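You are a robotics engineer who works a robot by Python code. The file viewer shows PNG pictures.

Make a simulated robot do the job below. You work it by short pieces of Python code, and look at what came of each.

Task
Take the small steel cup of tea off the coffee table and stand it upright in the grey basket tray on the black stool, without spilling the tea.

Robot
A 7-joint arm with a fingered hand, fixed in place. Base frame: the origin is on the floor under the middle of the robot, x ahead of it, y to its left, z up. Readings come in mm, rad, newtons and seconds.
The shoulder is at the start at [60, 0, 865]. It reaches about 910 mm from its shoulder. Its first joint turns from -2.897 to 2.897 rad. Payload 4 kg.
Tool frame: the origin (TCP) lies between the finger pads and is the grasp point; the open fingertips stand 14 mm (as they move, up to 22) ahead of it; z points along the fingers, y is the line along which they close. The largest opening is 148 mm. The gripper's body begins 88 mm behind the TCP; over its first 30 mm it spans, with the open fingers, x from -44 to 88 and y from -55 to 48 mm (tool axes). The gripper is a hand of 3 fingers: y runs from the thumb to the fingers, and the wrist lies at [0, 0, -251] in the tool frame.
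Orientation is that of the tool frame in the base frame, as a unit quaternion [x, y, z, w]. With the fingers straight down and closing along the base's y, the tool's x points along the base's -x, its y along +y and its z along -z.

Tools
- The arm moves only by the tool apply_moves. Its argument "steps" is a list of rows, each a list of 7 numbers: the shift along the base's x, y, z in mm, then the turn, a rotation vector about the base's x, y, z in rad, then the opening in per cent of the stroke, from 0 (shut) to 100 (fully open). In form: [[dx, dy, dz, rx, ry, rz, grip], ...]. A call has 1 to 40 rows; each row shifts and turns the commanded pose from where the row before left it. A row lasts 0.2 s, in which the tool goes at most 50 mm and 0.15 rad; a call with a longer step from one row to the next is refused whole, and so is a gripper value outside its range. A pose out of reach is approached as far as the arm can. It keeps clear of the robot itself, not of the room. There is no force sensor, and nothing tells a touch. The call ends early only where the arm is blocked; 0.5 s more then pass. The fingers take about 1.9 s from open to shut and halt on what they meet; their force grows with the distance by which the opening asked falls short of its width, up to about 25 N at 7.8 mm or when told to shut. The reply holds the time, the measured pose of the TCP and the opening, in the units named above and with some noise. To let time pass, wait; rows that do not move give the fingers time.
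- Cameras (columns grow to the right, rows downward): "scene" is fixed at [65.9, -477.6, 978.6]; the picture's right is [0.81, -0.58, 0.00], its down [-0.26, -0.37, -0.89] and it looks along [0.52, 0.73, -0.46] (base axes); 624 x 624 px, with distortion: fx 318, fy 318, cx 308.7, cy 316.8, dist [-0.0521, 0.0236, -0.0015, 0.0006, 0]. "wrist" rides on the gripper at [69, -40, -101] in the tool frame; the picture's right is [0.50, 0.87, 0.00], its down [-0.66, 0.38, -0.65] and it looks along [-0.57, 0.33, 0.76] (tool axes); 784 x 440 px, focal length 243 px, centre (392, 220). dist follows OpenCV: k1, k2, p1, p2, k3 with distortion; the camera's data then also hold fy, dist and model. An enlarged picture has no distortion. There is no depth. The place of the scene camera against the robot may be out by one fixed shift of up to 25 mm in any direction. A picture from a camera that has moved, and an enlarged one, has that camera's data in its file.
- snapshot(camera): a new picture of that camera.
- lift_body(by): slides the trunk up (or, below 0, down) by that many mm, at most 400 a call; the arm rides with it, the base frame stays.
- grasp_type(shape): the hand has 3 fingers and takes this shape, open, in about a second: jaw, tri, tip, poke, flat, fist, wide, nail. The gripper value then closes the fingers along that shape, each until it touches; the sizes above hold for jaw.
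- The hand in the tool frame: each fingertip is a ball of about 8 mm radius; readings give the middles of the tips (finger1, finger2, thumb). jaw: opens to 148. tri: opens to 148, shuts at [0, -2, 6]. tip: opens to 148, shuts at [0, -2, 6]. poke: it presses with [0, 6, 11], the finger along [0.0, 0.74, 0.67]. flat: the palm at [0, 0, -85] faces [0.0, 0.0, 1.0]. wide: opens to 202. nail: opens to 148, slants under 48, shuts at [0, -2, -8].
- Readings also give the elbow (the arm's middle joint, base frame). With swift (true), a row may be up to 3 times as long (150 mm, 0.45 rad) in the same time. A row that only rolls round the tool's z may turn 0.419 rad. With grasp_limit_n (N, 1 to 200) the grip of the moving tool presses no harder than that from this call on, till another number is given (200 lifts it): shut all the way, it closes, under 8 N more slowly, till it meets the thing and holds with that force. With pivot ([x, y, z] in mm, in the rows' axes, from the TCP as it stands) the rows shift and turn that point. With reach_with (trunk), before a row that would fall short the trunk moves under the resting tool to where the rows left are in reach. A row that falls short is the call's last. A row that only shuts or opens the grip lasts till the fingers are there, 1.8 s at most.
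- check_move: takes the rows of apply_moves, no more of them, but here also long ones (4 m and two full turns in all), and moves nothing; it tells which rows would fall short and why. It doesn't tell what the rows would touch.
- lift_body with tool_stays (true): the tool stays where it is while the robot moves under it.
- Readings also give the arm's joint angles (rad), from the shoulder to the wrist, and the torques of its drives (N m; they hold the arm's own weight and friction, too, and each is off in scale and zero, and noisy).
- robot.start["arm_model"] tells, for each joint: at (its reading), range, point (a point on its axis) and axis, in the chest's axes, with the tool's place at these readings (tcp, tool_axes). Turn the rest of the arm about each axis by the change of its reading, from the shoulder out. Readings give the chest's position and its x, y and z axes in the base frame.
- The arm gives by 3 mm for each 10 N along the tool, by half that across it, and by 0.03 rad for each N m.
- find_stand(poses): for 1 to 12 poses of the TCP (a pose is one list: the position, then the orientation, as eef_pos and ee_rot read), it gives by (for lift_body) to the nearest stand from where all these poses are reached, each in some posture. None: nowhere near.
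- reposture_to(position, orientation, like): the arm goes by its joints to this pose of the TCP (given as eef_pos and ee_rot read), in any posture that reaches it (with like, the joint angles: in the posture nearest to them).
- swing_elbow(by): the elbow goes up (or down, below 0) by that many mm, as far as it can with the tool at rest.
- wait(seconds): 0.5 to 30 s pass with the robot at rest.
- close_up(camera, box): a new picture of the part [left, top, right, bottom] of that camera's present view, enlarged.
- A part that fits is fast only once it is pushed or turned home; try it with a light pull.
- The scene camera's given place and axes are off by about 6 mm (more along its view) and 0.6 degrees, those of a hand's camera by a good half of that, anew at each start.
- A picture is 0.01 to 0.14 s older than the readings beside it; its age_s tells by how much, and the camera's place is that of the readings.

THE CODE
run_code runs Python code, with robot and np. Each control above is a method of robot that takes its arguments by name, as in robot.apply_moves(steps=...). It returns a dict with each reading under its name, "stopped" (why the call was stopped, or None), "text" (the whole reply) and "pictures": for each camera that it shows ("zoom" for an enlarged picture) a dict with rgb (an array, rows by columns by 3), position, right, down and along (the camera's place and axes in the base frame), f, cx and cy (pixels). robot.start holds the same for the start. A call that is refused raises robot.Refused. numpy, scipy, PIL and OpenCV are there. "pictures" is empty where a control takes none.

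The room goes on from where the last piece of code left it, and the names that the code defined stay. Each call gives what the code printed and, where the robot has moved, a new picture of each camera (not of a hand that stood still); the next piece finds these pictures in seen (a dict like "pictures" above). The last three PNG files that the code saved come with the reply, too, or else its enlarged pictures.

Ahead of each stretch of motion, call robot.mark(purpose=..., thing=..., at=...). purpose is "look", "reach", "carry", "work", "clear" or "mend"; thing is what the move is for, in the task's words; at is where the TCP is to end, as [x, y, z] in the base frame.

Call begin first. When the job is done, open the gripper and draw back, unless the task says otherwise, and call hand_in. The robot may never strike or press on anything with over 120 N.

Request:
begin()

```text
The code runs in /workdir/runs/start0.
time: 0.0
eef_pos: [303.1, 420.4, 665.7]
ee_rot: [0.0, 1.0, 0.0, 0.001]
gripper_width: 148.1
shape: jaw
fingertips: [[71.2, 41.0, 5.8], [-71.1, 41.1, 6.3], [-0.4, -81.9, 5.6]]
joint angles: [-1.021, 0.632, 0.035, 1.71, -0.03, 0.799, -0.501]
joint torques: [-0.47, -15.19, 1.1, -3.68, 0.25, 0.27, -0.15]
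elbow: [178.4, 194.8, 1116.9]
trunk travel left (down, up): [-300.0, 290.0]
chest position: [-0.8, -0.9, 864.1]
chest axes: [[1.0, 0.0, 0.0], [0.0, 1.0, -0.0002], [0.0, 0.0002, 1.0]]
at 0 s; pictures: scene, wrist
```

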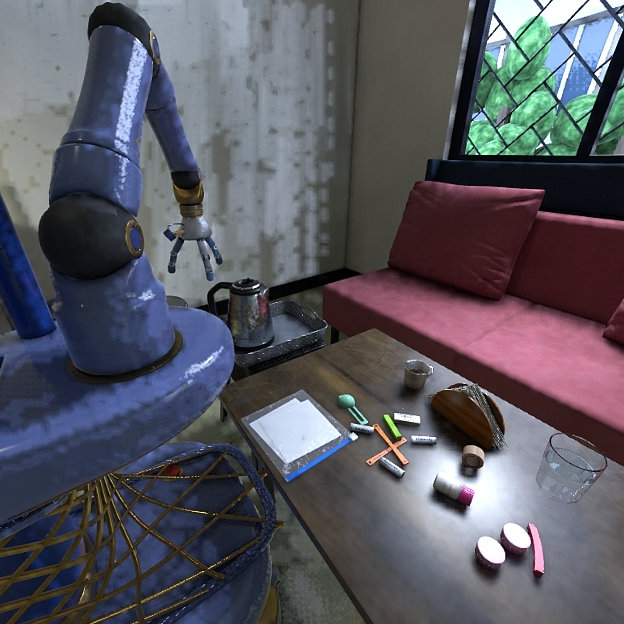

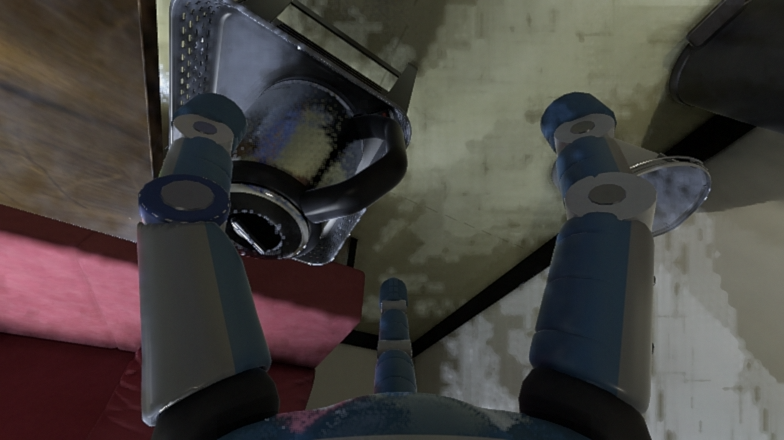

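```python
print(robot.start.keys())
for k,v in robot.start.items():
    if k not in('pictures','text'): print(k,v)
for c,p in robot.start['pictures'].items():
    print(c,{k:v for k,v in p.items() if k!='rgb'})
a=robot.close_up(camera='scene',box=[385,340,455,410])
b=robot.close_up(camera='scene',box=[200,260,340,400])
from PIL import Image
Image.fromarray(a['pictures']['zoom']['rgb']).save('a.png')
Image.fromarray(b['pictures']['zoom']['rgb']).save('b.png')
for r in (a,b): print({k:v for k,v in r['pictures']['zoom'].items() if k!='rgb'}, r['pictures']['zoom']['rgb'].shape)
```

```text
dict_keys(['stopped', 'text', 'time', 'eef_pos', 'ee_rot', 'gripper_width', 'shape', 'fingertips', 'joint angles', 'joint torques', 'elbow', 'trunk travel left (down, up)', 'chest position', 'chest axes', 'pictures', 'arm_model'])
stopped None
time 0.0
eef_pos [303.1, 420.4, 665.7]
ee_rot [0.0, 1.0, 0.0, 0.001]
gripper_width 148.1
shape jaw
fingertips [[71.2, 41.0, 5.8], [-71.1, 41.1, 6.3], [-0.4, -81.9, 5.6]]
joint angles [-1.021, 0.632, 0.035, 1.71, -0.03, 0.799, -0.501]
joint torques [-0.47, -15.19, 1.1, -3.68, 0.25, 0.27, -0.15]
elbow [178.4, 194.8, 1116.9]
trunk travel left (down, up) [-300.0, 290.0]
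chest position [-0.8, -0.9, 864.1]
chest axes [[1.0, 0.0, 0.0], [0.0, 1.0, -0.0002], [0.0, 0.0002, 1.0]]
arm_model {'at': [-1.02049, 0.63216, 0.03543, 1.7106, -0.02932, 0.79954, -0.50126], 'range': [[-2.86234, 2.86234], [-1.46608, 2.05949], [-2.56563, 2.56563], [0.03491, 2.56563], [-2.86234, 2.86234], [-2.00713, 2.00713], [-3.00197, 3.00197]], 'point': [[60.0, -0.1, -161.7], [60.0, -0.2, 0.2], [91.2, 50.7, 81.7], [178.3, 195.1, 250.2], [227.1, 281.9, 204.3], [302.9, 420.2, 51.0], [302.9, 420.3, -19.0]], 'axis': [[0.0, 0.0002, -1.0], [-0.8524, 0.5229, 0.0001], [0.309, 0.5035, 0.8069], [-0.8668, 0.4982, 0.021], [0.3446, 0.6289, -0.697], [-0.877, 0.4805, 0.0], [0.0001, 0.0001, -1.0]], 'slides': [False, False, False, False, False, False, False], 'tcp': [302.9, 420.3, -199.7], 'tool_axes': [[-1.0, 0.0, -0.0001], [0.0, 1.0, 0.0001], [0.0001, 0.0001, -1.0]]}
scene {'position': array([  65.9, -477.6,  978.6]), 'right': array([ 0.8146, -0.58  ,  0.    ]), 'down': array([-0.2642, -0.371 , -0.8903]), 'along': array([ 0.5163,  0.7252, -0.4555]), 'f': 318.0, 'cx': 308.7, 'cy': 316.8, 'fy': 318.0, 'dist': array([-0.0521,  0.0236, -0.0015,  0.0006,  0.    ]), 'model': 'radial', 'age_s': 0.045}
wrist {'position': array([234.2, 380.6, 765.7]), 'right': array([-4.996e-01,  8.662e-01, -1.000e-04]), 'down': array([0.655 , 0.3779, 0.6543]), 'along': array([ 0.5669,  0.3267, -0.7563]), 'f': 242.6, 'cx': 392.0, 'cy': 220.0, 'age_s': 0.029}
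{'position': array([  65.9, -477.6,  978.6]), 'right': array([ 0.8146, -0.58  ,  0.    ]), 'down': array([-0.2642, -0.371 , -0.8903]), 'along': array([ 0.5163,  0.7252, -0.4555]), 'f': 2762.2, 'cx': -664.5, 'cy': -200.4, 'age_s': 0.045} (624, 624, 3)
{'position': array([  65.9, -477.6,  978.6]), 'right': array([ 0.8146, -0.58  ,  0.    ]), 'down': array([-0.2642, -0.371 , -0.8903]), 'along': array([ 0.5163,  0.7252, -0.4555]), 'f': 1404.6, 'cx': 485.0, 'cy': 252.4, 'age_s': 0.045} (624, 624, 3)
at 0 s; pictures: a.png, b.png
```

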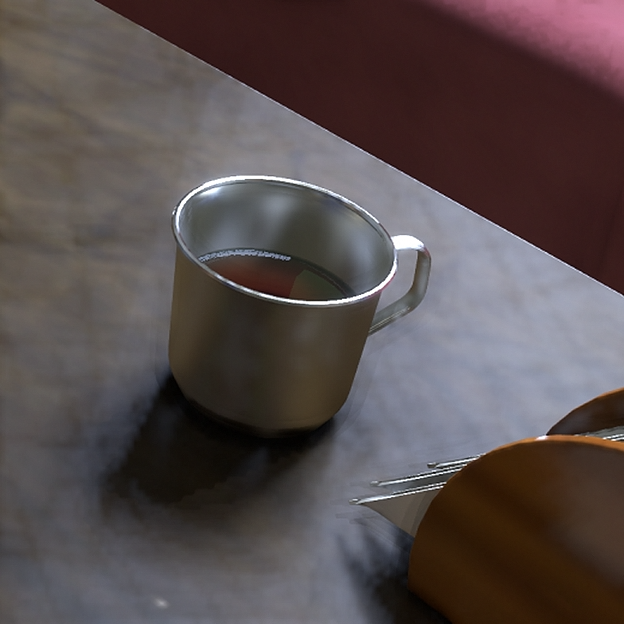

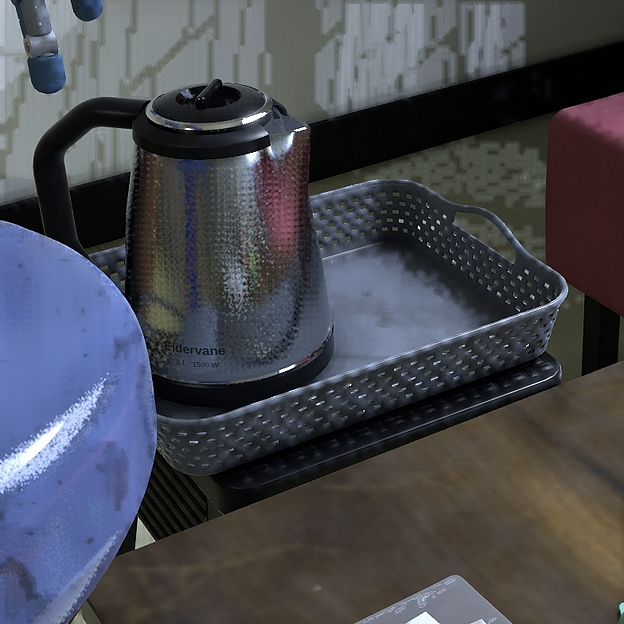

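```python
import cv2, pickle
S0=robot.start['pictures']['scene']; W0=robot.start['pictures']['wrist']
def ray(p,u,v):
    if 'dist' in p and p['dist'] is not None and np.any(p['dist']):
        K=np.array([[p['f'],0,p['cx']],[0,p.get('fy',p['f']),p['cy']],[0,0,1.]])
        x,y=cv2.undistortPoints(np.array([[[u,v]]],float),K,np.array(p['dist']))[0,0]
    else:
        x=(u-p['cx'])/p['f']; y=(v-p['cy'])/p['f']
    d=x*np.array(p['right'])+y*np.array(p['down'])+np.array(p['along'])
    return np.array(p['position'],float), d/np.linalg.norm(d)
def atz(p,u,v,z):
    o,d=ray(p,u,v); return o+d*(z-o[2])/d[2]
def proj(p,X):
    X=np.atleast_2d(X)-np.array(p['position']); x=X@p['right']; y=X@p['down']; z=X@p['along']
    x=x/z;y=y/z
    if 'dist' in p and p['dist'] is not None:
        k1,k2,p1,p2,k3=p['dist']; r2=x*x+y*y; s=1+k1*r2+k2*r2*r2+k3*r2**3
        x,y=x*s+2*p1*x*y+p2*(r2+2*x*x), y*s+p1*(r2+2*y*y)+2*p2*x*y
    return np.c_[x*p['f']+p['cx'],y*p['f']+p['cy']]
def tri(*obs):
    A=np.zeros((3,3));b=np.zeros(3);R=[]
    for p,u,v in obs:
        o,d=ray(p,u,v);M=np.eye(3)-np.outer(d,d);A+=M;b+=M@o;R.append((o,M))
    X=np.linalg.solve(A,b); return X,[float(np.linalg.norm(M@(X-o))) for o,M in R]
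def zoom(cam,box,name):
    r=robot.close_up(camera=cam,box=box)['pictures']['zoom']; Image.fromarray(r['rgb']).save(name); return r
Zc=a['pictures']['zoom']; Zt=b['pictures']['zoom']
Zw1=zoom('wrist',[100,0,440,290],'w1.png')
Zs2=zoom('scene',[200,250,440,490],'s2.png')
Zs3=zoom('scene',[140,180,260,300],'s3.png')
for z in (Zw1,Zs2,Zs3): print({k:v for k,v in z.items() if k!='rgb'}, z['rgb'].shape)
```

```text
{'position': array([234.2, 380.6, 765.7]), 'right': array([-4.996e-01,  8.662e-01, -1.000e-04]), 'down': array([0.655 , 0.3779, 0.6543]), 'along': array([ 0.5669,  0.3267, -0.7563]), 'f': 368.2, 'cx': 577.1, 'cy': 333.8, 'age_s': 0.029} (440, 784, 3)
{'position': array([  65.9, -477.6,  978.6]), 'right': array([ 0.8146, -0.58  ,  0.    ]), 'down': array([-0.2642, -0.371 , -0.8903]), 'along': array([ 0.5163,  0.7252, -0.4555]), 'f': 810.0, 'cx': 282.6, 'cy': 172.0, 'age_s': 0.045} (624, 624, 3)
{'position': array([  65.9, -477.6,  978.6]), 'right': array([ 0.8146, -0.58  ,  0.    ]), 'down': array([-0.2642, -0.371 , -0.8903]), 'along': array([ 0.5163,  0.7252, -0.4555]), 'f': 1609.7, 'cx': 870.8, 'cy': 706.8, 'age_s': 0.045} (624, 624, 3)
at 0 s; pictures: w1.png, s2.png, s3.png
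```

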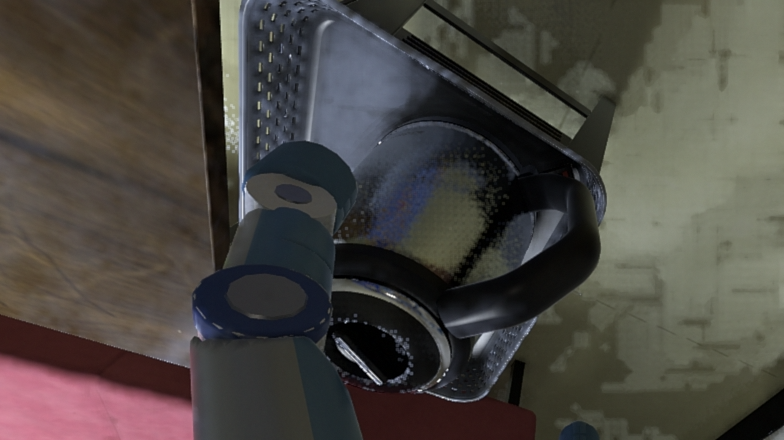

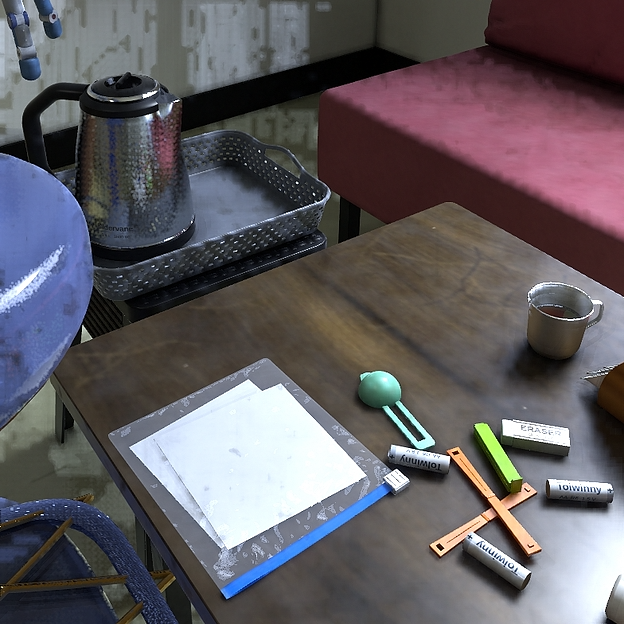

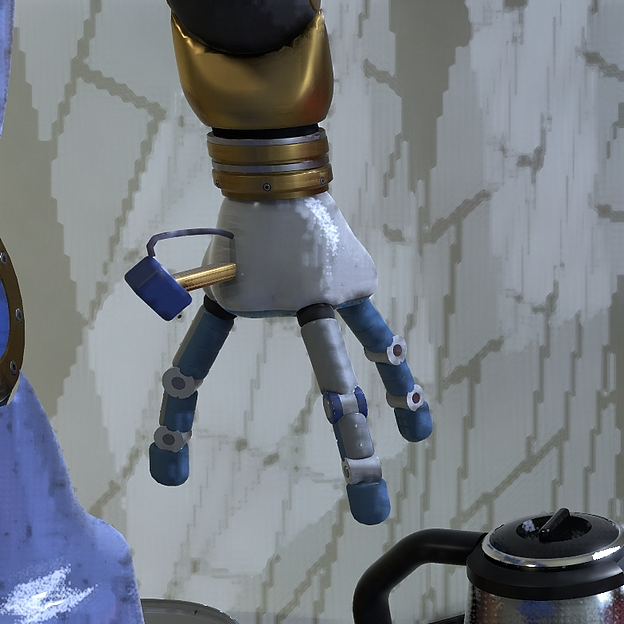

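```python
from scipy.spatial.transform import Rotation as Rot
st=robot.start
R0=Rot.from_quat(st['ee_rot']); tips=R0.apply(st['fingertips'])+st['eef_pos']
print(tips, proj(Zs3,tips))
print(proj(W0,tips))
for (u,v),X in zip([(170,468),(414,425),(369,505)],tips):
    o,d=ray(Zs3,u,v); print((X-o)-d*((X-o)@d))
# kettle lid knob
print(tri((Zt,212,90),(Zw1,360,362)))
# table far edges
for z in (380,400,420,440,460):
    print(z,'scene corner',atz(Zs2,449,201,z).round(), atz(Zs2,50,374,z).round(),'| wrist',atz(W0,137,242,z).round(),atz(W0,0,205,z).round(),atz(W0,141,0,z).round(),atz(W0,150,150,z).round())
```

```text
[[231.91174239 461.4        659.75761174]
 [374.21245779 461.5        659.54221246]
 [303.51119919 338.5        660.1008112 ]] [[148.1498613  515.51586936]
 [391.38149492 468.65583371]
 [346.87425278 553.26234946]]
[[556.0231691  127.12648897]
 [392.17726227 288.86138231]
 [228.38946849 128.84516018]]
[-17.38129833  -3.98809256 -23.52864765]
[-18.07379445  -1.23915942 -23.93685939]
[-16.51132541  -3.09019823 -22.74657788]
(array([423.1106115 , 350.44775346, 636.36171548]), [13.441234754388757, 13.441234754388805])
380 scene corner [894. 250. 380.] [257. 229. 380.] | wrist [871.  76. 380.] [ 880. -150.  380.] [374. 120. 380.] [592. 117. 380.]
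400 scene corner [866. 226. 400.] [251. 205. 400.] | wrist [838.  92. 400.] [ 846. -123.  400.] [367. 133. 400.] [573. 130. 400.]
420 scene corner [839. 202. 420.] [244. 181. 420.] | wrist [805. 108. 420.] [813. -95. 420.] [360. 147. 420.] [555. 144. 420.]
440 scene corner [811. 177. 440.] [238. 158. 440.] | wrist [772. 124. 440.] [779. -68. 440.] [352. 160. 440.] [536. 158. 440.]
460 scene corner [783. 153. 460.] [232. 134. 460.] | wrist [739. 140. 460.] [746. -40. 460.] [345. 174. 460.] [518. 171. 460.]
at 0 s; pictures: none, as the robot has not moved
```

```python
from scipy.optimize import least_squares
def sh(p,s):
    q=dict(p); q['position']=np.array(p['position'])+s; return q
s0=np.array([-17,-3,-23.])
rim=[(173,222),(181,200),(205,184),(245,177),(290,182),(335,197),(372,220),(392,247),(395,268),(381,290),(350,302),(315,304),(270,298),(225,282),(190,256)]
def circ(P):
    A=np.c_[2*P[:,:2],np.ones(len(P))]; c=np.linalg.lstsq(A,(P[:,:2]**2).sum(1),rcond=None)[0]
    r=np.sqrt(c[2]+c[0]**2+c[1]**2); return c[:2],r,np.std(np.linalg.norm(P[:,:2]-c[:2],axis=1))
C=sh(Zc,s0)
for z in (480,490,500):
    P=np.array([atz(C,u,v,z) for u,v in rim]); print(z,circ(P), 'handle',atz(C,425,248,z-5).round(),atz(C,395,243,z-5).round())
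bot=[(185,400),(215,422),(250,434),(290,436),(320,427)]
for z in (420,428,436):
    P=np.array([atz(C,u,v,z) for u,v in bot]); print(z,circ(P))
T=sh(Zt,s0)
print(tri((T,212,90),(Zw1,360,362)))
for z in (420,440,460,480,500):
    print(z,[atz(T,u,v,z).round()[:2] for u,v in [(400,181),(567,290),(190,422),(100,250)]],'|',[atz(Zw1,u,v,z).round()[:2] for u,v in [(245,10),(242,200),(604,195),(470,400),(400,38)]])
Zt2=zoom('scene',[255,285,335,365],'t2.png')
Zw2=zoom('wrist',[150,0,290,110],'w2.png')
Zw3=zoom('wrist',[210,140,420,290],'w3.png')
```

```text
480 (array([ 649.23430247, -108.42711846]), np.float64(30.58748502311168), np.float64(0.4019684300591039)) handle [ 685. -131.  475.] [ 680. -125.  475.]
490 (array([ 636.61163   , -116.25245239]), np.float64(29.944350350639866), np.float64(0.3935166127743673)) handle [ 672. -138.  485.] [ 667. -132.  485.]
500 (array([ 623.98895754, -124.07778631]), np.float64(29.301215678160702), np.float64(0.38506479548965306)) handle [ 659. -146.  495.] [ 654. -139.  495.]
420 (array([ 656.86072718, -103.24726141]), np.float64(23.726850031357905), np.float64(0.04444087849654471))
428 (array([ 647.77990974, -108.88359806]), np.float64(23.372453466295543), np.float64(0.043777086435347876))
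436 (array([ 638.69909231, -114.51993471]), np.float64(23.01805690123231), np.float64(0.04311329437416412))
(array([415.63101881, 349.60096574, 624.02626137]), [0.9045520731976054, 0.9045520731976516])
420 [array([676., 537.]), array([671., 281.]), array([347., 283.]), array([395., 563.])] | [array([349., 176.]), array([507., 172.]), array([332., 466.]), array([683., 458.]), array([310., 274.])]
440 [array([653., 499.]), array([648., 252.]), array([336., 254.]), array([382., 524.])] | [array([342., 188.]), array([491., 184.]), array([326., 461.]), array([657., 453.]), array([306., 281.])]
460 [array([629., 461.]), array([625., 224.]), array([325., 226.]), array([369., 485.])] | [array([336., 200.]), array([475., 196.]), array([321., 456.]), array([631., 449.]), array([301., 287.])]
480 [array([606., 423.]), array([601., 196.]), array([314., 197.]), array([356., 446.])] | [array([329., 212.]), array([459., 208.]), array([315., 451.]), array([606., 444.]), array([297., 293.])]
500 [array([582., 385.]), array([578., 167.]), array([302., 169.]), array([343., 407.])] | [array([322., 224.]), array([444., 220.]), array([309., 446.]), array([580., 440.]), array([292., 299.])]
at 0 s; pictures: t2.png, w2.png, w3.png
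```

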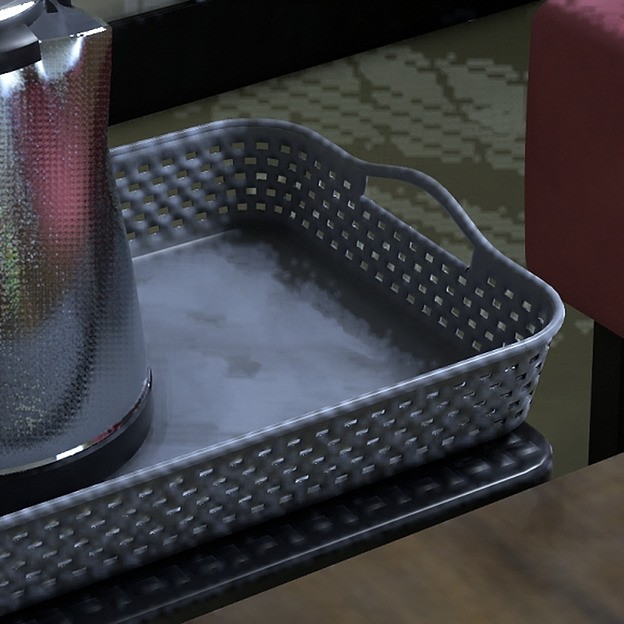

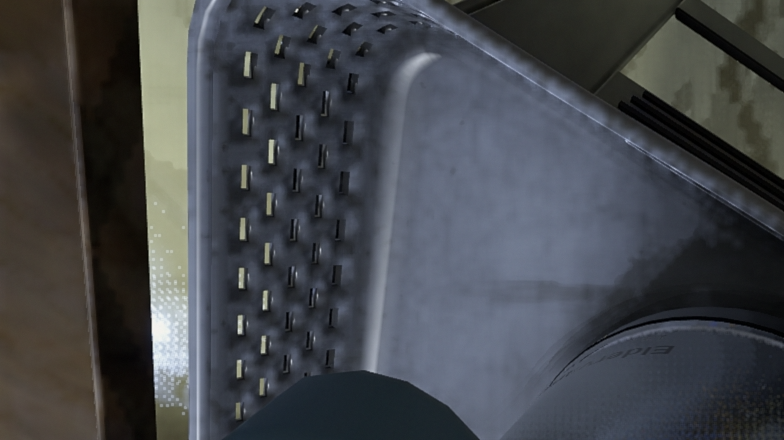

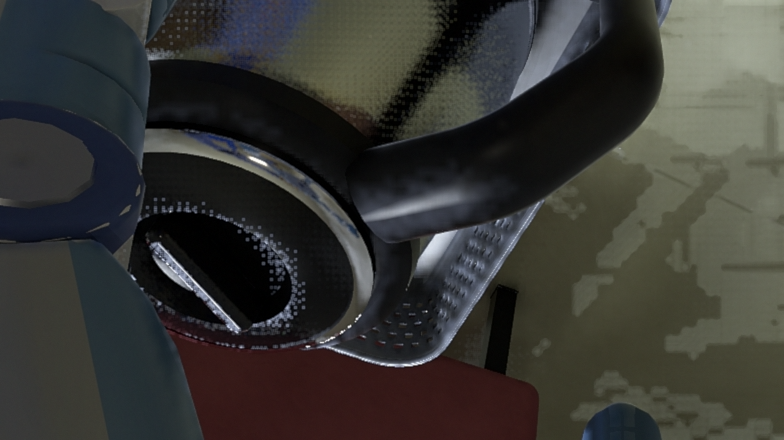

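```python
Zn=zoom('scene',[395,345,525,475],'n.png')
S=sh(S0,s0)
for u,v in [(432,405),(490,450),(503,447)]: print(atz(S,u,v,428).round())
for z in (428,450,470,490,510): print(z,atz(C,355,500,z).round(),atz(C,430,465,z).round())
from scipy.interpolate import CubicSpline
def prof(n,ramp):
    t=(np.arange(n)+.5); v=np.minimum(1,np.minimum(t,n-t)/ramp); v=np.sin(v*np.pi/2)**2 if False else v*v*(3-2*v)
    v=np.maximum(v,0.05); return np.r_[0,np.cumsum(v)]/v.sum()
def plan(pts,n,ramp,g0,g1,yaw=0.,yr=(0,1),gr=(0,1)):
    pts=np.array(pts,float); d=np.r_[0,np.cumsum(np.linalg.norm(np.diff(pts,axis=0),axis=1))]
    if len(pts)>2:
        from scipy.interpolate import PchipInterpolator
        cs=PchipInterpolator(d,pts)
    else: cs=lambda t: pts[0]+np.outer(t/d[-1],pts[1]-pts[0])
    tt=np.linspace(0,d[-1],2000); Q=cs(tt); L=np.r_[0,np.cumsum(np.linalg.norm(np.diff(Q,axis=0),axis=1))]
    s=prof(n,ramp); P=np.array([np.interp(s*L[-1],L,Q[:,k]) for k in range(3)]).T
    sm=lambda r:(lambda x:x*x*(3-2*x))(np.clip((s-r[0])/(r[1]-r[0]),0,1))
    Y=yaw*sm(yr); G=g0+(g1-g0)*sm(gr)
    rows=[[*map(float,P[i+1]-P[i]),0.,0.,float(Y[i+1]-Y[i]),float(G[i+1])] for i in range(n)]
    return rows,P
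rows,P=plan([[303.1,420.4,665.7],[345,356,695],[470,165,695],[600,-40,645],[648,-109,575]],20,4,100,68,gr=(0.3,0.9))
print(np.round(rows,1)); print(P.round()); print(np.linalg.norm(np.array(rows)[:,:3],axis=1).max())
print(robot.check_move(steps=rows)['text'])
```

```text
[ 618. -186.  428.]
[ 602. -337.  428.]
[ 631. -349.  428.]
428 [ 630. -158.  428.] [ 660. -161.  428.]
450 [ 606. -171.  450.] [ 634. -174.  450.]
470 [ 583. -183.  470.] [ 611. -186.  470.]
490 [ 561. -196.  490.] [ 588. -198.  490.]
510 [ 539. -208.  510.] [ 565. -211.  510.]
[[  1.   -1.6   0.9   0.    0.    0.  100. ]
 [  6.4  -9.9   6.1   0.    0.    0.  100. ]
 [ 13.9 -21.5  12.8   0.    0.    0.  100. ]
 [ 21.1 -32.4   9.4   0.    0.    0.  100. ]
 [ 22.9 -35.    0.    0.    0.    0.  100. ]
 [ 23.  -35.    0.    0.    0.    0.  100. ]
 [ 23.  -35.    0.    0.    0.    0.  100. ]
 [ 23.  -35.    0.    0.    0.    0.   98.6]
 [ 22.8 -35.1   0.    0.    0.    0.   95.7]
 [ 22.6 -35.2  -0.6   0.    0.    0.   91.7]
 [ 22.2 -35.3  -3.8   0.    0.    0.   87. ]
 [ 21.9 -35.1  -6.6   0.    0.    0.   82. ]
 [ 21.7 -34.7  -9.    0.    0.    0.   77.2]
 [ 21.5 -34.1 -11.2   0.    0.    0.   73. ]
 [ 21.6 -33.3 -13.3   0.    0.    0.   69.9]
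 [ 21.1 -31.3 -17.9   0.    0.    0.   68.2]
 [ 17.5 -25.2 -25.7   0.    0.    0.   68. ]
 [ 11.5 -16.2 -20.6   0.    0.    0.   68. ]
 [  5.2  -7.3  -9.8   0.    0.    0.   68. ]
 [  0.8  -1.1  -1.5   0.    0.    0.   68. ]]
[[ 303.  420.  666.]
 [ 304.  419.  667.]
 [ 311.  409.  673.]
 [ 324.  388.  686.]
 [ 346.  355.  695.]
 [ 369.  320.  695.]
 [ 392.  285.  695.]
 [ 415.  250.  695.]
 [ 438.  215.  695.]
 [ 460.  180.  695.]
 [ 483.  145.  694.]
 [ 505.  109.  691.]
 [ 527.   74.  684.]
 [ 549.   40.  675.]
 [ 570.    6.  664.]
 [ 592.  -28.  650.]
 [ 613.  -59.  633.]
 [ 630.  -84.  607.]
 [ 642. -101.  586.]
 [ 647. -108.  577.]
 [ 648. -109.  575.]]
41.887968369575916
every row is in reach
fingertips at the last pose, as now bent (base frame): [[577.0, -68.0, 568.0], [719.0, -68.0, 568.0], [648.0, -191.0, 568.0]]
at 0 s; pictures: scene, wrist, n.png
```

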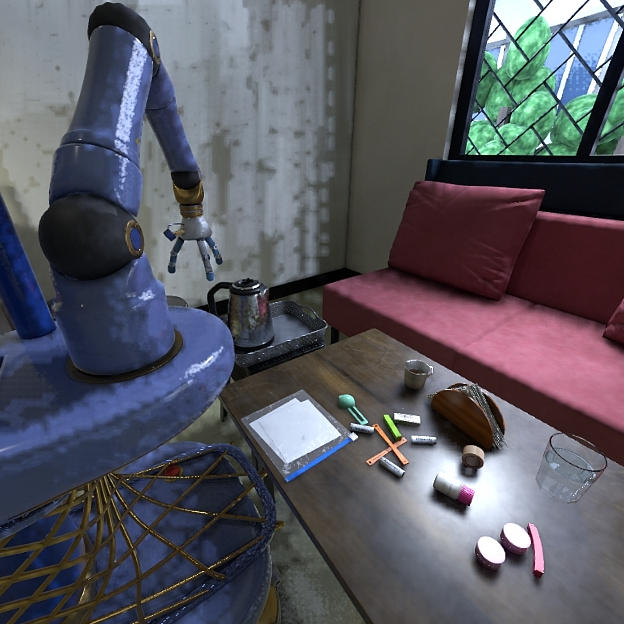

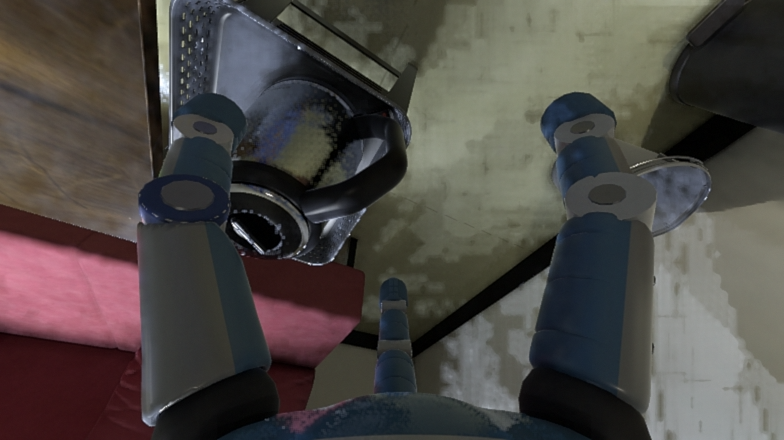

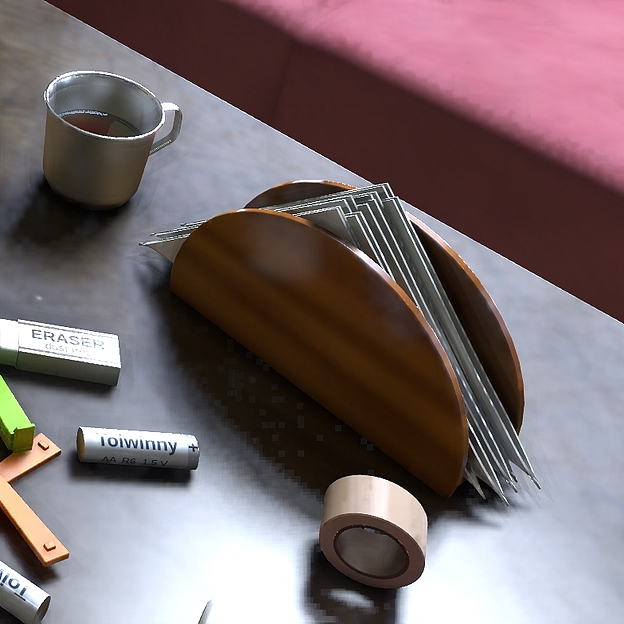

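```python
rows,P=plan([[303.1,420.4,665.7],[345,356,692],[470,165,692],[600,-40,640],[648,-109,565]],20,4,100,60,gr=(0.3,0.9))
robot.mark(purpose='reach',thing='small steel cup of tea',at=[648,-109,474])
r1=robot.apply_moves(steps=rows)
print(r1['text'])
```

```text
time: 4.5
eef_pos: [648.8, -107.2, 563.7]
ee_rot: [0.0, 1.0, 0.0, 0.001]
gripper_width: 88.6
shape: jaw
fingertips: [[45.6, 26.1, 6.1], [-45.8, 25.8, 5.5], [-0.4, -52.3, 6.5]]
joint angles: [0.175, 1.114, -0.014, 1.103, 0.016, 0.925, -1.761]
joint torques: [-1.46, -19.18, 0.45, -4.23, 0.28, 0.18, -0.16]
elbow: [374.8, -55.2, 983.3]
joints allow a turn about the tool's z of: [5.236, -1.571]
trunk travel left (down, up): [-300.0, 290.0]
chest position: [-0.7, -1.1, 863.9]
chest axes: [[1.0, 0.0, -0.0001], [0.0, 1.0, 0.0], [0.0001, 0.0, 1.0]]
at 4 s; pictures: scene, wrist
```

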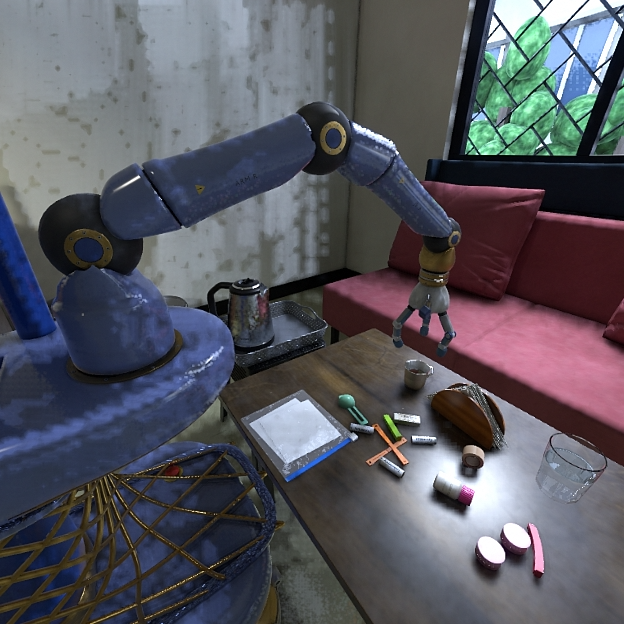

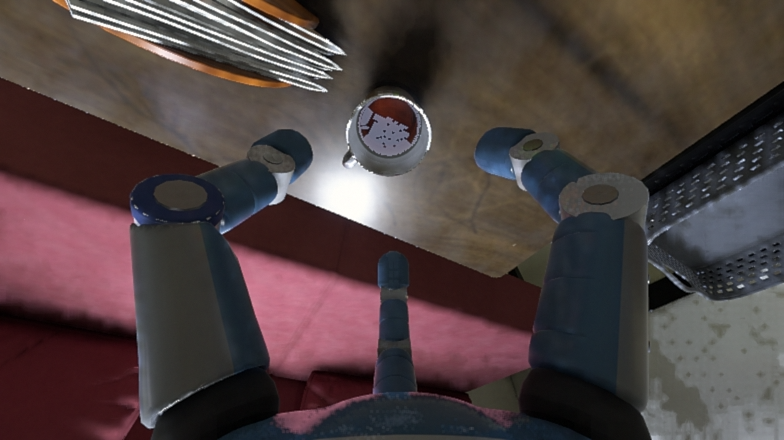

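```python
W1=seen['wrist']; S1=seen['scene']
print({k:v for k,v in W1.items() if k!='rgb'})
Zw4=zoom('wrist',[290,40,470,190],'w4.png')
Zs4=zoom('scene',[370,290,480,400],'s4.png')
Zw5=zoom('wrist',[480,70,784,320],'w5.png')
tips1=Rot.from_quat(r1['ee_rot']).apply(r1['fingertips'])+r1['eef_pos']
print(tips1, proj(sh(Zs4,s0),tips1))
```

```text
{'position': array([ 580.1, -148. ,  665.1]), 'right': array([-0.4988,  0.8666, -0.    ]), 'down': array([0.6551, 0.377 , 0.6548]), 'along': array([ 0.5676,  0.3266, -0.7558]), 'f': 242.6, 'cx': 392.0, 'cy': 220.0, 'age_s': 0.016}
[[ 603.21229119  -81.1         557.50881229]
 [ 694.61090839  -81.4         558.29161091]
 [ 649.21299919 -159.5         557.200813  ]] [[171.24884804 290.79909468]
 [305.11891133 228.54354643]
 [396.239068   338.97276125]]
at 4 s; pictures: w4.png, s4.png, w5.png
```

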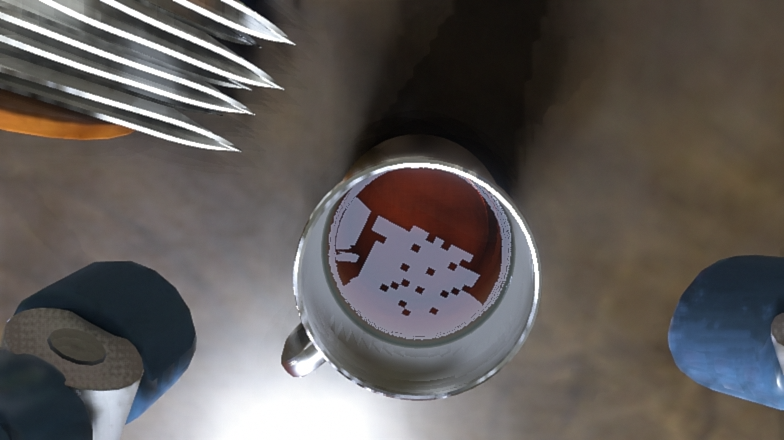

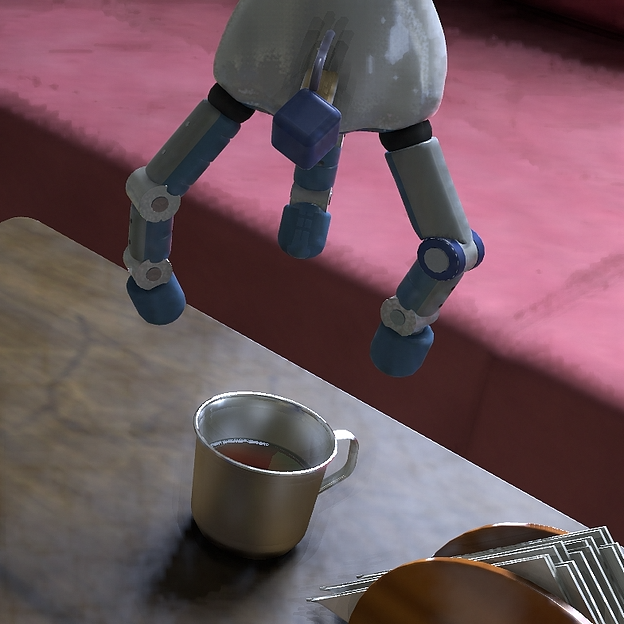

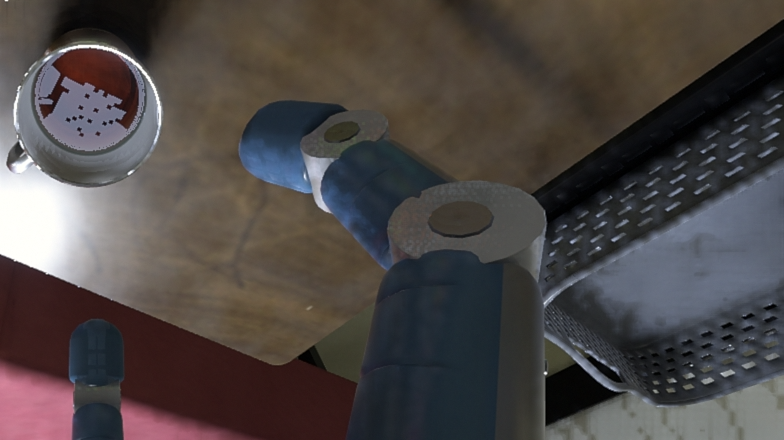

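```python
rimw=[(296,275),(302,237),(322,203),(355,177),(412,165),(460,174),(500,198),(526,234),(537,275),(530,318),(508,355),(470,384),(420,397),(370,387),(330,360),(305,322)]
for z in (470,476,482,488,494):
    Pw=np.array([atz(Zw4,u,v,z) for u,v in rimw]); Ps=np.array([atz(C,u,v,z) for u,v in rim]); print(z,circ(Pw),circ(Ps))
def adj(p,s,w):
    q=dict(p); Rr=Rot.from_rotvec(w); q['position']=np.array(p['position'])+s
    for k in('right','down','along'): q[k]=Rr.apply(p[k])
    return q
def pres(p,u,v,X):
    o,d=ray(p,u,v); e=(X-o)-d*((X-o)@d); return e
def cres(p,pts,c,r):
    th=np.linspace(0,2*np.pi,720); Cc=np.c_[c[0]+r*np.cos(th),c[1]+r*np.sin(th),np.full(720,c[2])]
    out=[]
    for u,v in pts:
        Pp=atz(p,u,v,c[2]); dd=Pp[:2]-c[:2]; X=np.r_[c[:2]+r*dd/np.linalg.norm(dd),c[2]]
        o,d=ray(p,u,v); t=np.r_[-dd[1],dd[0],0]; n=np.cross(d,t); n/=np.linalg.norm(n); out.append((X-o)@n)
    return np.array(out)
def f(x):
    ss,sw,ws,ww=x[0:3],x[3:6],x[6:9],x[9:12]; c=x[12:15]; r=x[15]; kn=x[16:19]; tc=x[19:22]; nt=x[22:25]
    A=lambda p:adj(p,ss,sw); B=lambda p:adj(p,ws,ww)
    e=[ss/15,sw/0.008,ws/2.5,ww/0.005]
    for (u,v),X in zip([(170,470),(414,427),(369,508)],tips): e.append(pres(A(Zs3),u,v,X)/2.5)
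    for (u,v),X in zip([(161,303),(302,237),(400,353)],tips1): e.append(pres(A(Zs4),u,v,X)/2.5)
    e.append(cres(A(Zc),rim,c,r)/0.5); e.append(cres(B(Zw4),rimw,c,r)/0.5)
    e.append(pres(A(Zt),212,90,kn)/4); e.append(pres(B(Zw1),360,362,kn)/4)
    e.append(pres(A(Zs4),20,217,tc)/4); e.append(pres(B(Zw5),280,364,tc)/4)
    e.append(pres(A(Zc),351,501,nt)/1); e.append(pres(B(Zw4),295,44,nt)/1)
    return np.concatenate(e)
x0=np.r_[s0,np.zeros(9),648,-109,481,30,415,350,624,780,160,428,625,-160,432]
so=least_squares(f,x0); x=so.x
np.set_printoptions(suppress=True,precision=3,linewidth=160)
print(x, so.cost); print(f(x).round(1))
J=so.jac; print(np.sqrt(np.diag(np.linalg.inv(J.T@J))))
A=lambda p:adj(p,x[0:3],x[3:6]); B=lambda p:adj(p,x[6:9],x[9:12])
for z in (415,420,425,430,435):
    print(z,circ(np.array([atz(A(Zc),u,v,z) for u,v in bot])))
print([atz(B(Zw4),u,v,x[24]).round() for u,v in [(295,44),(283,88),(253,114),(240,150)]], atz(B(Zw4),292,366,x[14]-4))
```

```text
470 (array([ 652.09658071, -110.28337908]), np.float64(33.547675722485096), np.float64(0.3008127971922114)) (array([ 661.85697493, -100.60178453]), np.float64(31.230619695599717), np.float64(0.4104202473438074))
476 (array([ 649.88243677, -111.44329566]), np.float64(32.51596862697184), np.float64(0.291561762937262)) (array([ 654.28337145, -105.29698489]), np.float64(30.844738892121295), np.float64(0.4053491569729927))
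482 (array([ 647.66829282, -112.60321224]), np.float64(31.48426153145706), np.float64(0.2823107286823176)) (array([ 646.70976797, -109.99218525]), np.float64(30.458858088628315), np.float64(0.40027806660214055))
488 (array([ 645.45414887, -113.76312883]), np.float64(30.452554435949377), np.float64(0.2730596944273663)) (array([ 639.13616449, -114.6873856 ]), np.float64(30.072977285130047), np.float64(0.3952069762313317))
494 (array([ 643.24000492, -114.92304541]), np.float64(29.420847340436605), np.float64(0.2638086601724369)) (array([ 631.56256101, -119.38258596]), np.float64(29.68709648164914), np.float64(0.39013588586048636))
[ -13.798   -2.659  -18.029   -0.005   -0.002    0.004   -0.505    1.226    0.715    0.001   -0.001    0.001  644.578 -112.666  490.311   30.224  416.329
  350.903  624.722  772.114  155.804  435.733  619.746 -163.544  443.254] 7.41303737620618
[-0.9 -0.2 -1.2 -0.6 -0.3  0.5 -0.2  0.5  0.3  0.1 -0.2  0.1  0.  -0.  -0.  -0.5  0.1 -0.1  0.1  0.   0.2  0.8 -0.7  0.4 -0.1 -0.2 -0.3 -0.6  1.1 -0.1 -0.2
 -0.4 -0.6 -0.3  0.3  0.6  0.4  0.4 -0.4 -1.  -0.3  0.5  0.5  0.2  0.4  0.1 -0.7 -0.7 -0.4  1.   1.   0.2 -0.2 -0.8 -0.3  0.2  0.4 -0.1  0.3  0.3  0.3  0.1
  0.   0.1 -0.1 -0.  -0.1  0.   0.1  0.1 -0.  -0.1 -0.1 -0.1  0.1 -0.   0.1 -0.1  0. ]
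[ 5.881  3.609  4.802  0.005  0.005  0.006  2.13   1.729  1.745  0.005  0.005  0.005  2.552  1.788  2.381  0.3    4.395  4.204  3.978 14.012 15.926 12.78
  2.635  1.847  3.096]
415 (array([670.388, -96.344]), np.float64(24.18458742287289), np.float64(0.05673238968154575))
420 (array([664.722, -99.863]), np.float64(23.96294253207422), np.float64(0.05621245340582515))
425 (array([ 659.055, -103.381]), np.float64(23.741297641282195), np.float64(0.055692517130103286))
430 (array([ 653.389, -106.9  ]), np.float64(23.519652750489925), np.float64(0.05517258085437509))
435 (array([ 647.722, -110.418]), np.float64(23.29800785969807), np.float64(0.0546526445786537))
[array([ 620., -163.,  443.]), array([ 630., -162.,  443.]), array([ 640., -167.,  443.]), array([ 651., -167.,  443.])] [ 681.668 -131.482  486.311]
at 4 s; pictures: none, as the robot has not moved
```

```python
p=np.array([648.8,-107.8,564.0])
rows,P=plan([p,[645.6,-111.6,525],[644.7,-112.8,476]],8,3,60,54,gr=(0.3,1))
print(np.round(rows,1))
robot.mark(purpose='reach',thing='small steel cup of tea',at=[645,-113,476])
r2=robot.apply_moves(steps=rows)
print(r2['text'])
Zw6=zoom('wrist',[260,100,530,330],'w6.png')
Zs6=zoom('scene',[375,325,460,410],'s6.png')
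```

```text
[[ -0.1  -0.2  -1.3   0.    0.    0.   60. ]
 [ -0.9  -1.1  -8.7   0.    0.    0.   60. ]
 [ -1.5  -1.7 -16.2   0.    0.    0.   60. ]
 [ -0.8  -1.  -17.6   0.    0.    0.   58.8]
 [ -0.5  -0.6 -17.7   0.    0.    0.   56.4]
 [ -0.3  -0.3 -16.4   0.    0.    0.   54.4]
 [ -0.   -0.1  -8.8   0.    0.    0.   54. ]
 [ -0.   -0.   -1.3   0.    0.    0.   54. ]]
time: 6.5
eef_pos: [644.2, -113.7, 476.8]
ee_rot: [0.0, 1.0, 0.0, 0.001]
gripper_width: 80.3
shape: jaw
fingertips: [[40.9, 24.1, 5.5], [-42.2, 23.3, 6.2], [-0.1, -48.8, 5.7]]
joint angles: [0.175, 1.299, -0.035, 1.026, 0.047, 0.819, -1.785]
joint torques: [-0.87, -20.8, 0.59, -3.89, 0.22, 0.18, -0.19]
elbow: [388.4, -59.1, 920.4]
joints allow a turn about the tool's z of: [5.236, -1.571]
trunk travel left (down, up): [-300.0, 290.0]
chest position: [-0.0, 0.6, 865.4]
chest axes: [[1.0, 0.0, -0.0002], [0.0, 1.0, 0.0], [0.0002, 0.0, 1.0]]
at 6 s; pictures: scene, wrist, w6.png, s6.png
```

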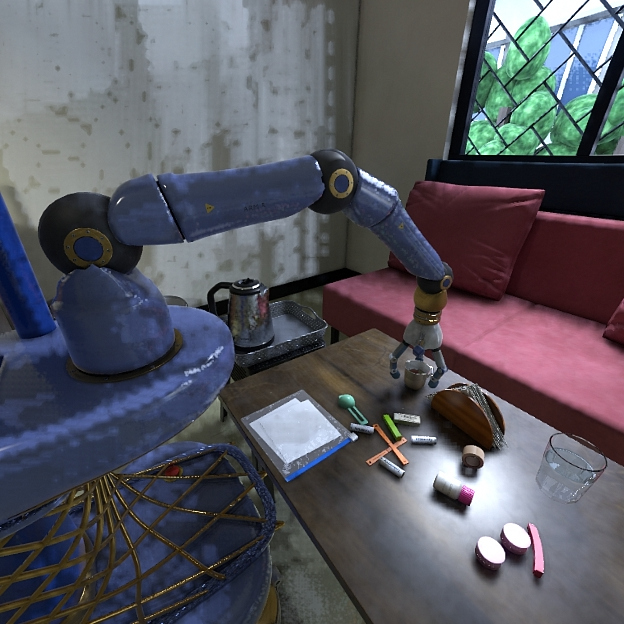

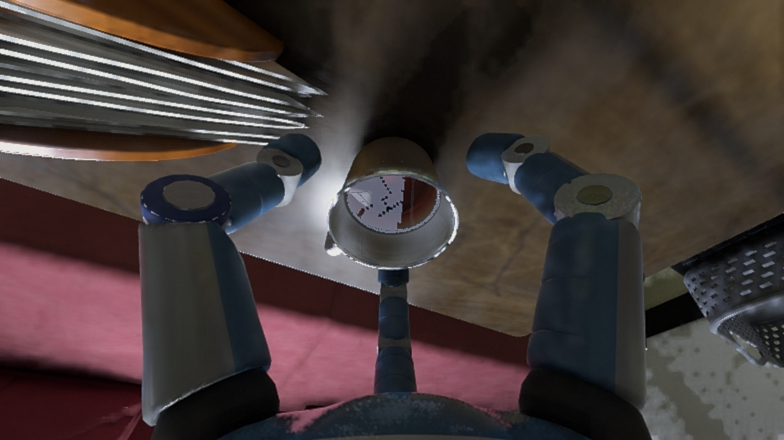

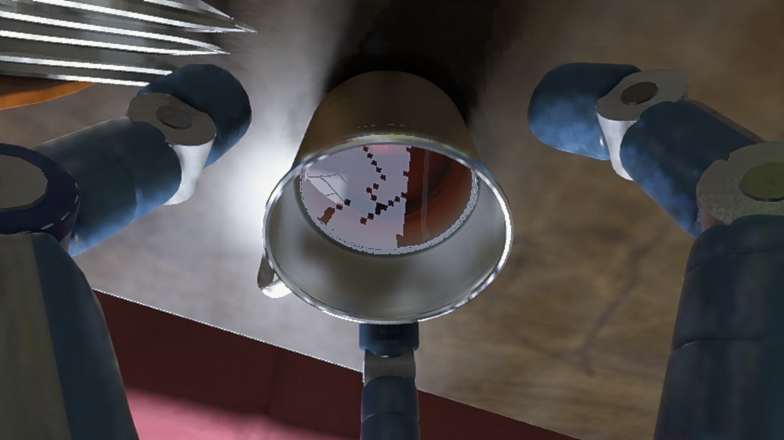

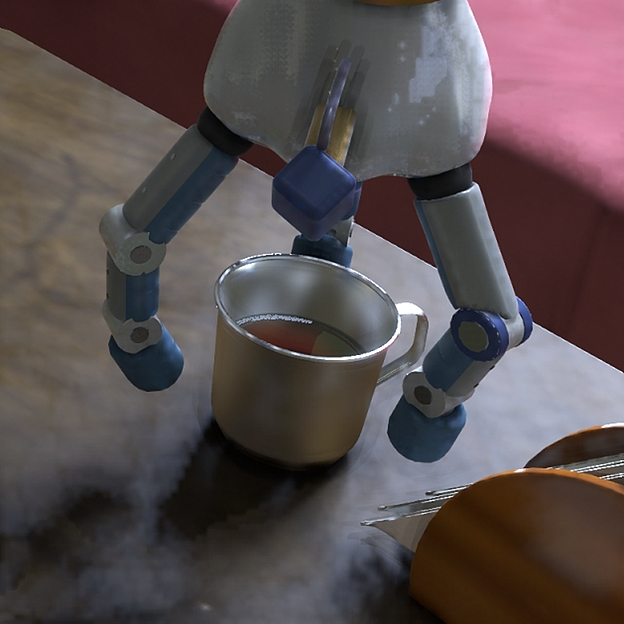

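```python
rimw6=[(265,232),(275,195),(305,162),(345,143),(390,137),(435,143),(475,165),(500,195),(509,232),(498,272),(465,303),(390,321),(320,305),(280,272)]
print(Zw6['position'])
for z in (484,487,490,493):
    print(z,circ(np.array([atz(B(Zw6),u,v,z) for u,v in rimw6])),circ(np.array([atz(B(Zw4),u,v,z) for u,v in rimw])))
tips2=Rot.from_quat(r2['ee_rot']).apply(r2['fingertips'])+r2['eef_pos']
print(tips2, proj(A(Zs6),tips2), proj(B(Zw6),tips2))
```

```text
[ 575.4 -152.9  578.2]
484 (array([ 650.672, -107.284]), np.float64(33.73271887146112), np.float64(0.3492050122091986)) (array([ 646.907, -111.455]), np.float64(31.287141810255104), np.float64(0.2774650193413026))
487 (array([ 648.277, -108.687]), np.float64(32.666515565859655), np.float64(0.33816755211668587)) (array([ 645.796, -112.038]), np.float64(30.770893524259275), np.float64(0.27288675388233535))
490 (array([ 645.882, -110.09 ]), np.float64(31.600312260252036), np.float64(0.32713009202419496)) (array([ 644.686, -112.62 ]), np.float64(30.25464523824972), np.float64(0.2683084884234078))
493 (array([ 643.487, -111.493]), np.float64(30.534108954648687), np.float64(0.31609263193167514)) (array([ 643.575, -113.203]), np.float64(29.738396952252135), np.float64(0.2637302229644372))
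[[ 603.311  -89.6    471.218]
 [ 686.412  -90.4    470.684]
 [ 644.311 -162.5    471.1  ]] [[165.626 358.673]
 [320.    280.372]
 [419.323 426.749]] [[542.134 117.795]
 [378.754 300.958]
 [211.964 114.121]]
at 6 s; pictures: none, as the robot has not moved
```

```python
r3=robot.apply_moves(steps=[[0,0,0,0,0,0,0]],grasp_limit_n=12)
print(r3['text'])
Zw7=zoom('wrist',[260,100,530,330],'w7.png')
Zs7=zoom('scene',[375,325,460,410],'s7.png')
```

```text
time: 8.2
eef_pos: [644.1, -113.8, 476.7]
ee_rot: [0.0, 1.0, 0.0, 0.001]
gripper_width: 49.9
shape: jaw
fingertips: [[27.9, 16.1, 6.6], [-29.9, 17.8, 5.4], [0.3, -31.2, 5.1]]
joint angles: [0.175, 1.299, -0.035, 1.026, 0.047, 0.819, -1.785]
joint torques: [-0.45, -20.35, 0.46, -4.59, 0.26, 0.27, -0.2]
elbow: [388.2, -59.2, 924.4]
joints allow a turn about the tool's z of: [5.236, -1.571]
trunk travel left (down, up): [-300.0, 290.0]
chest position: [-0.0, 0.6, 865.3]
chest axes: [[1.0, 0.0, -0.0002], [0.0, 1.0, 0.0], [0.0002, 0.0, 1.0]]
at 8 s; pictures: scene, wrist, w7.png, s7.png
```

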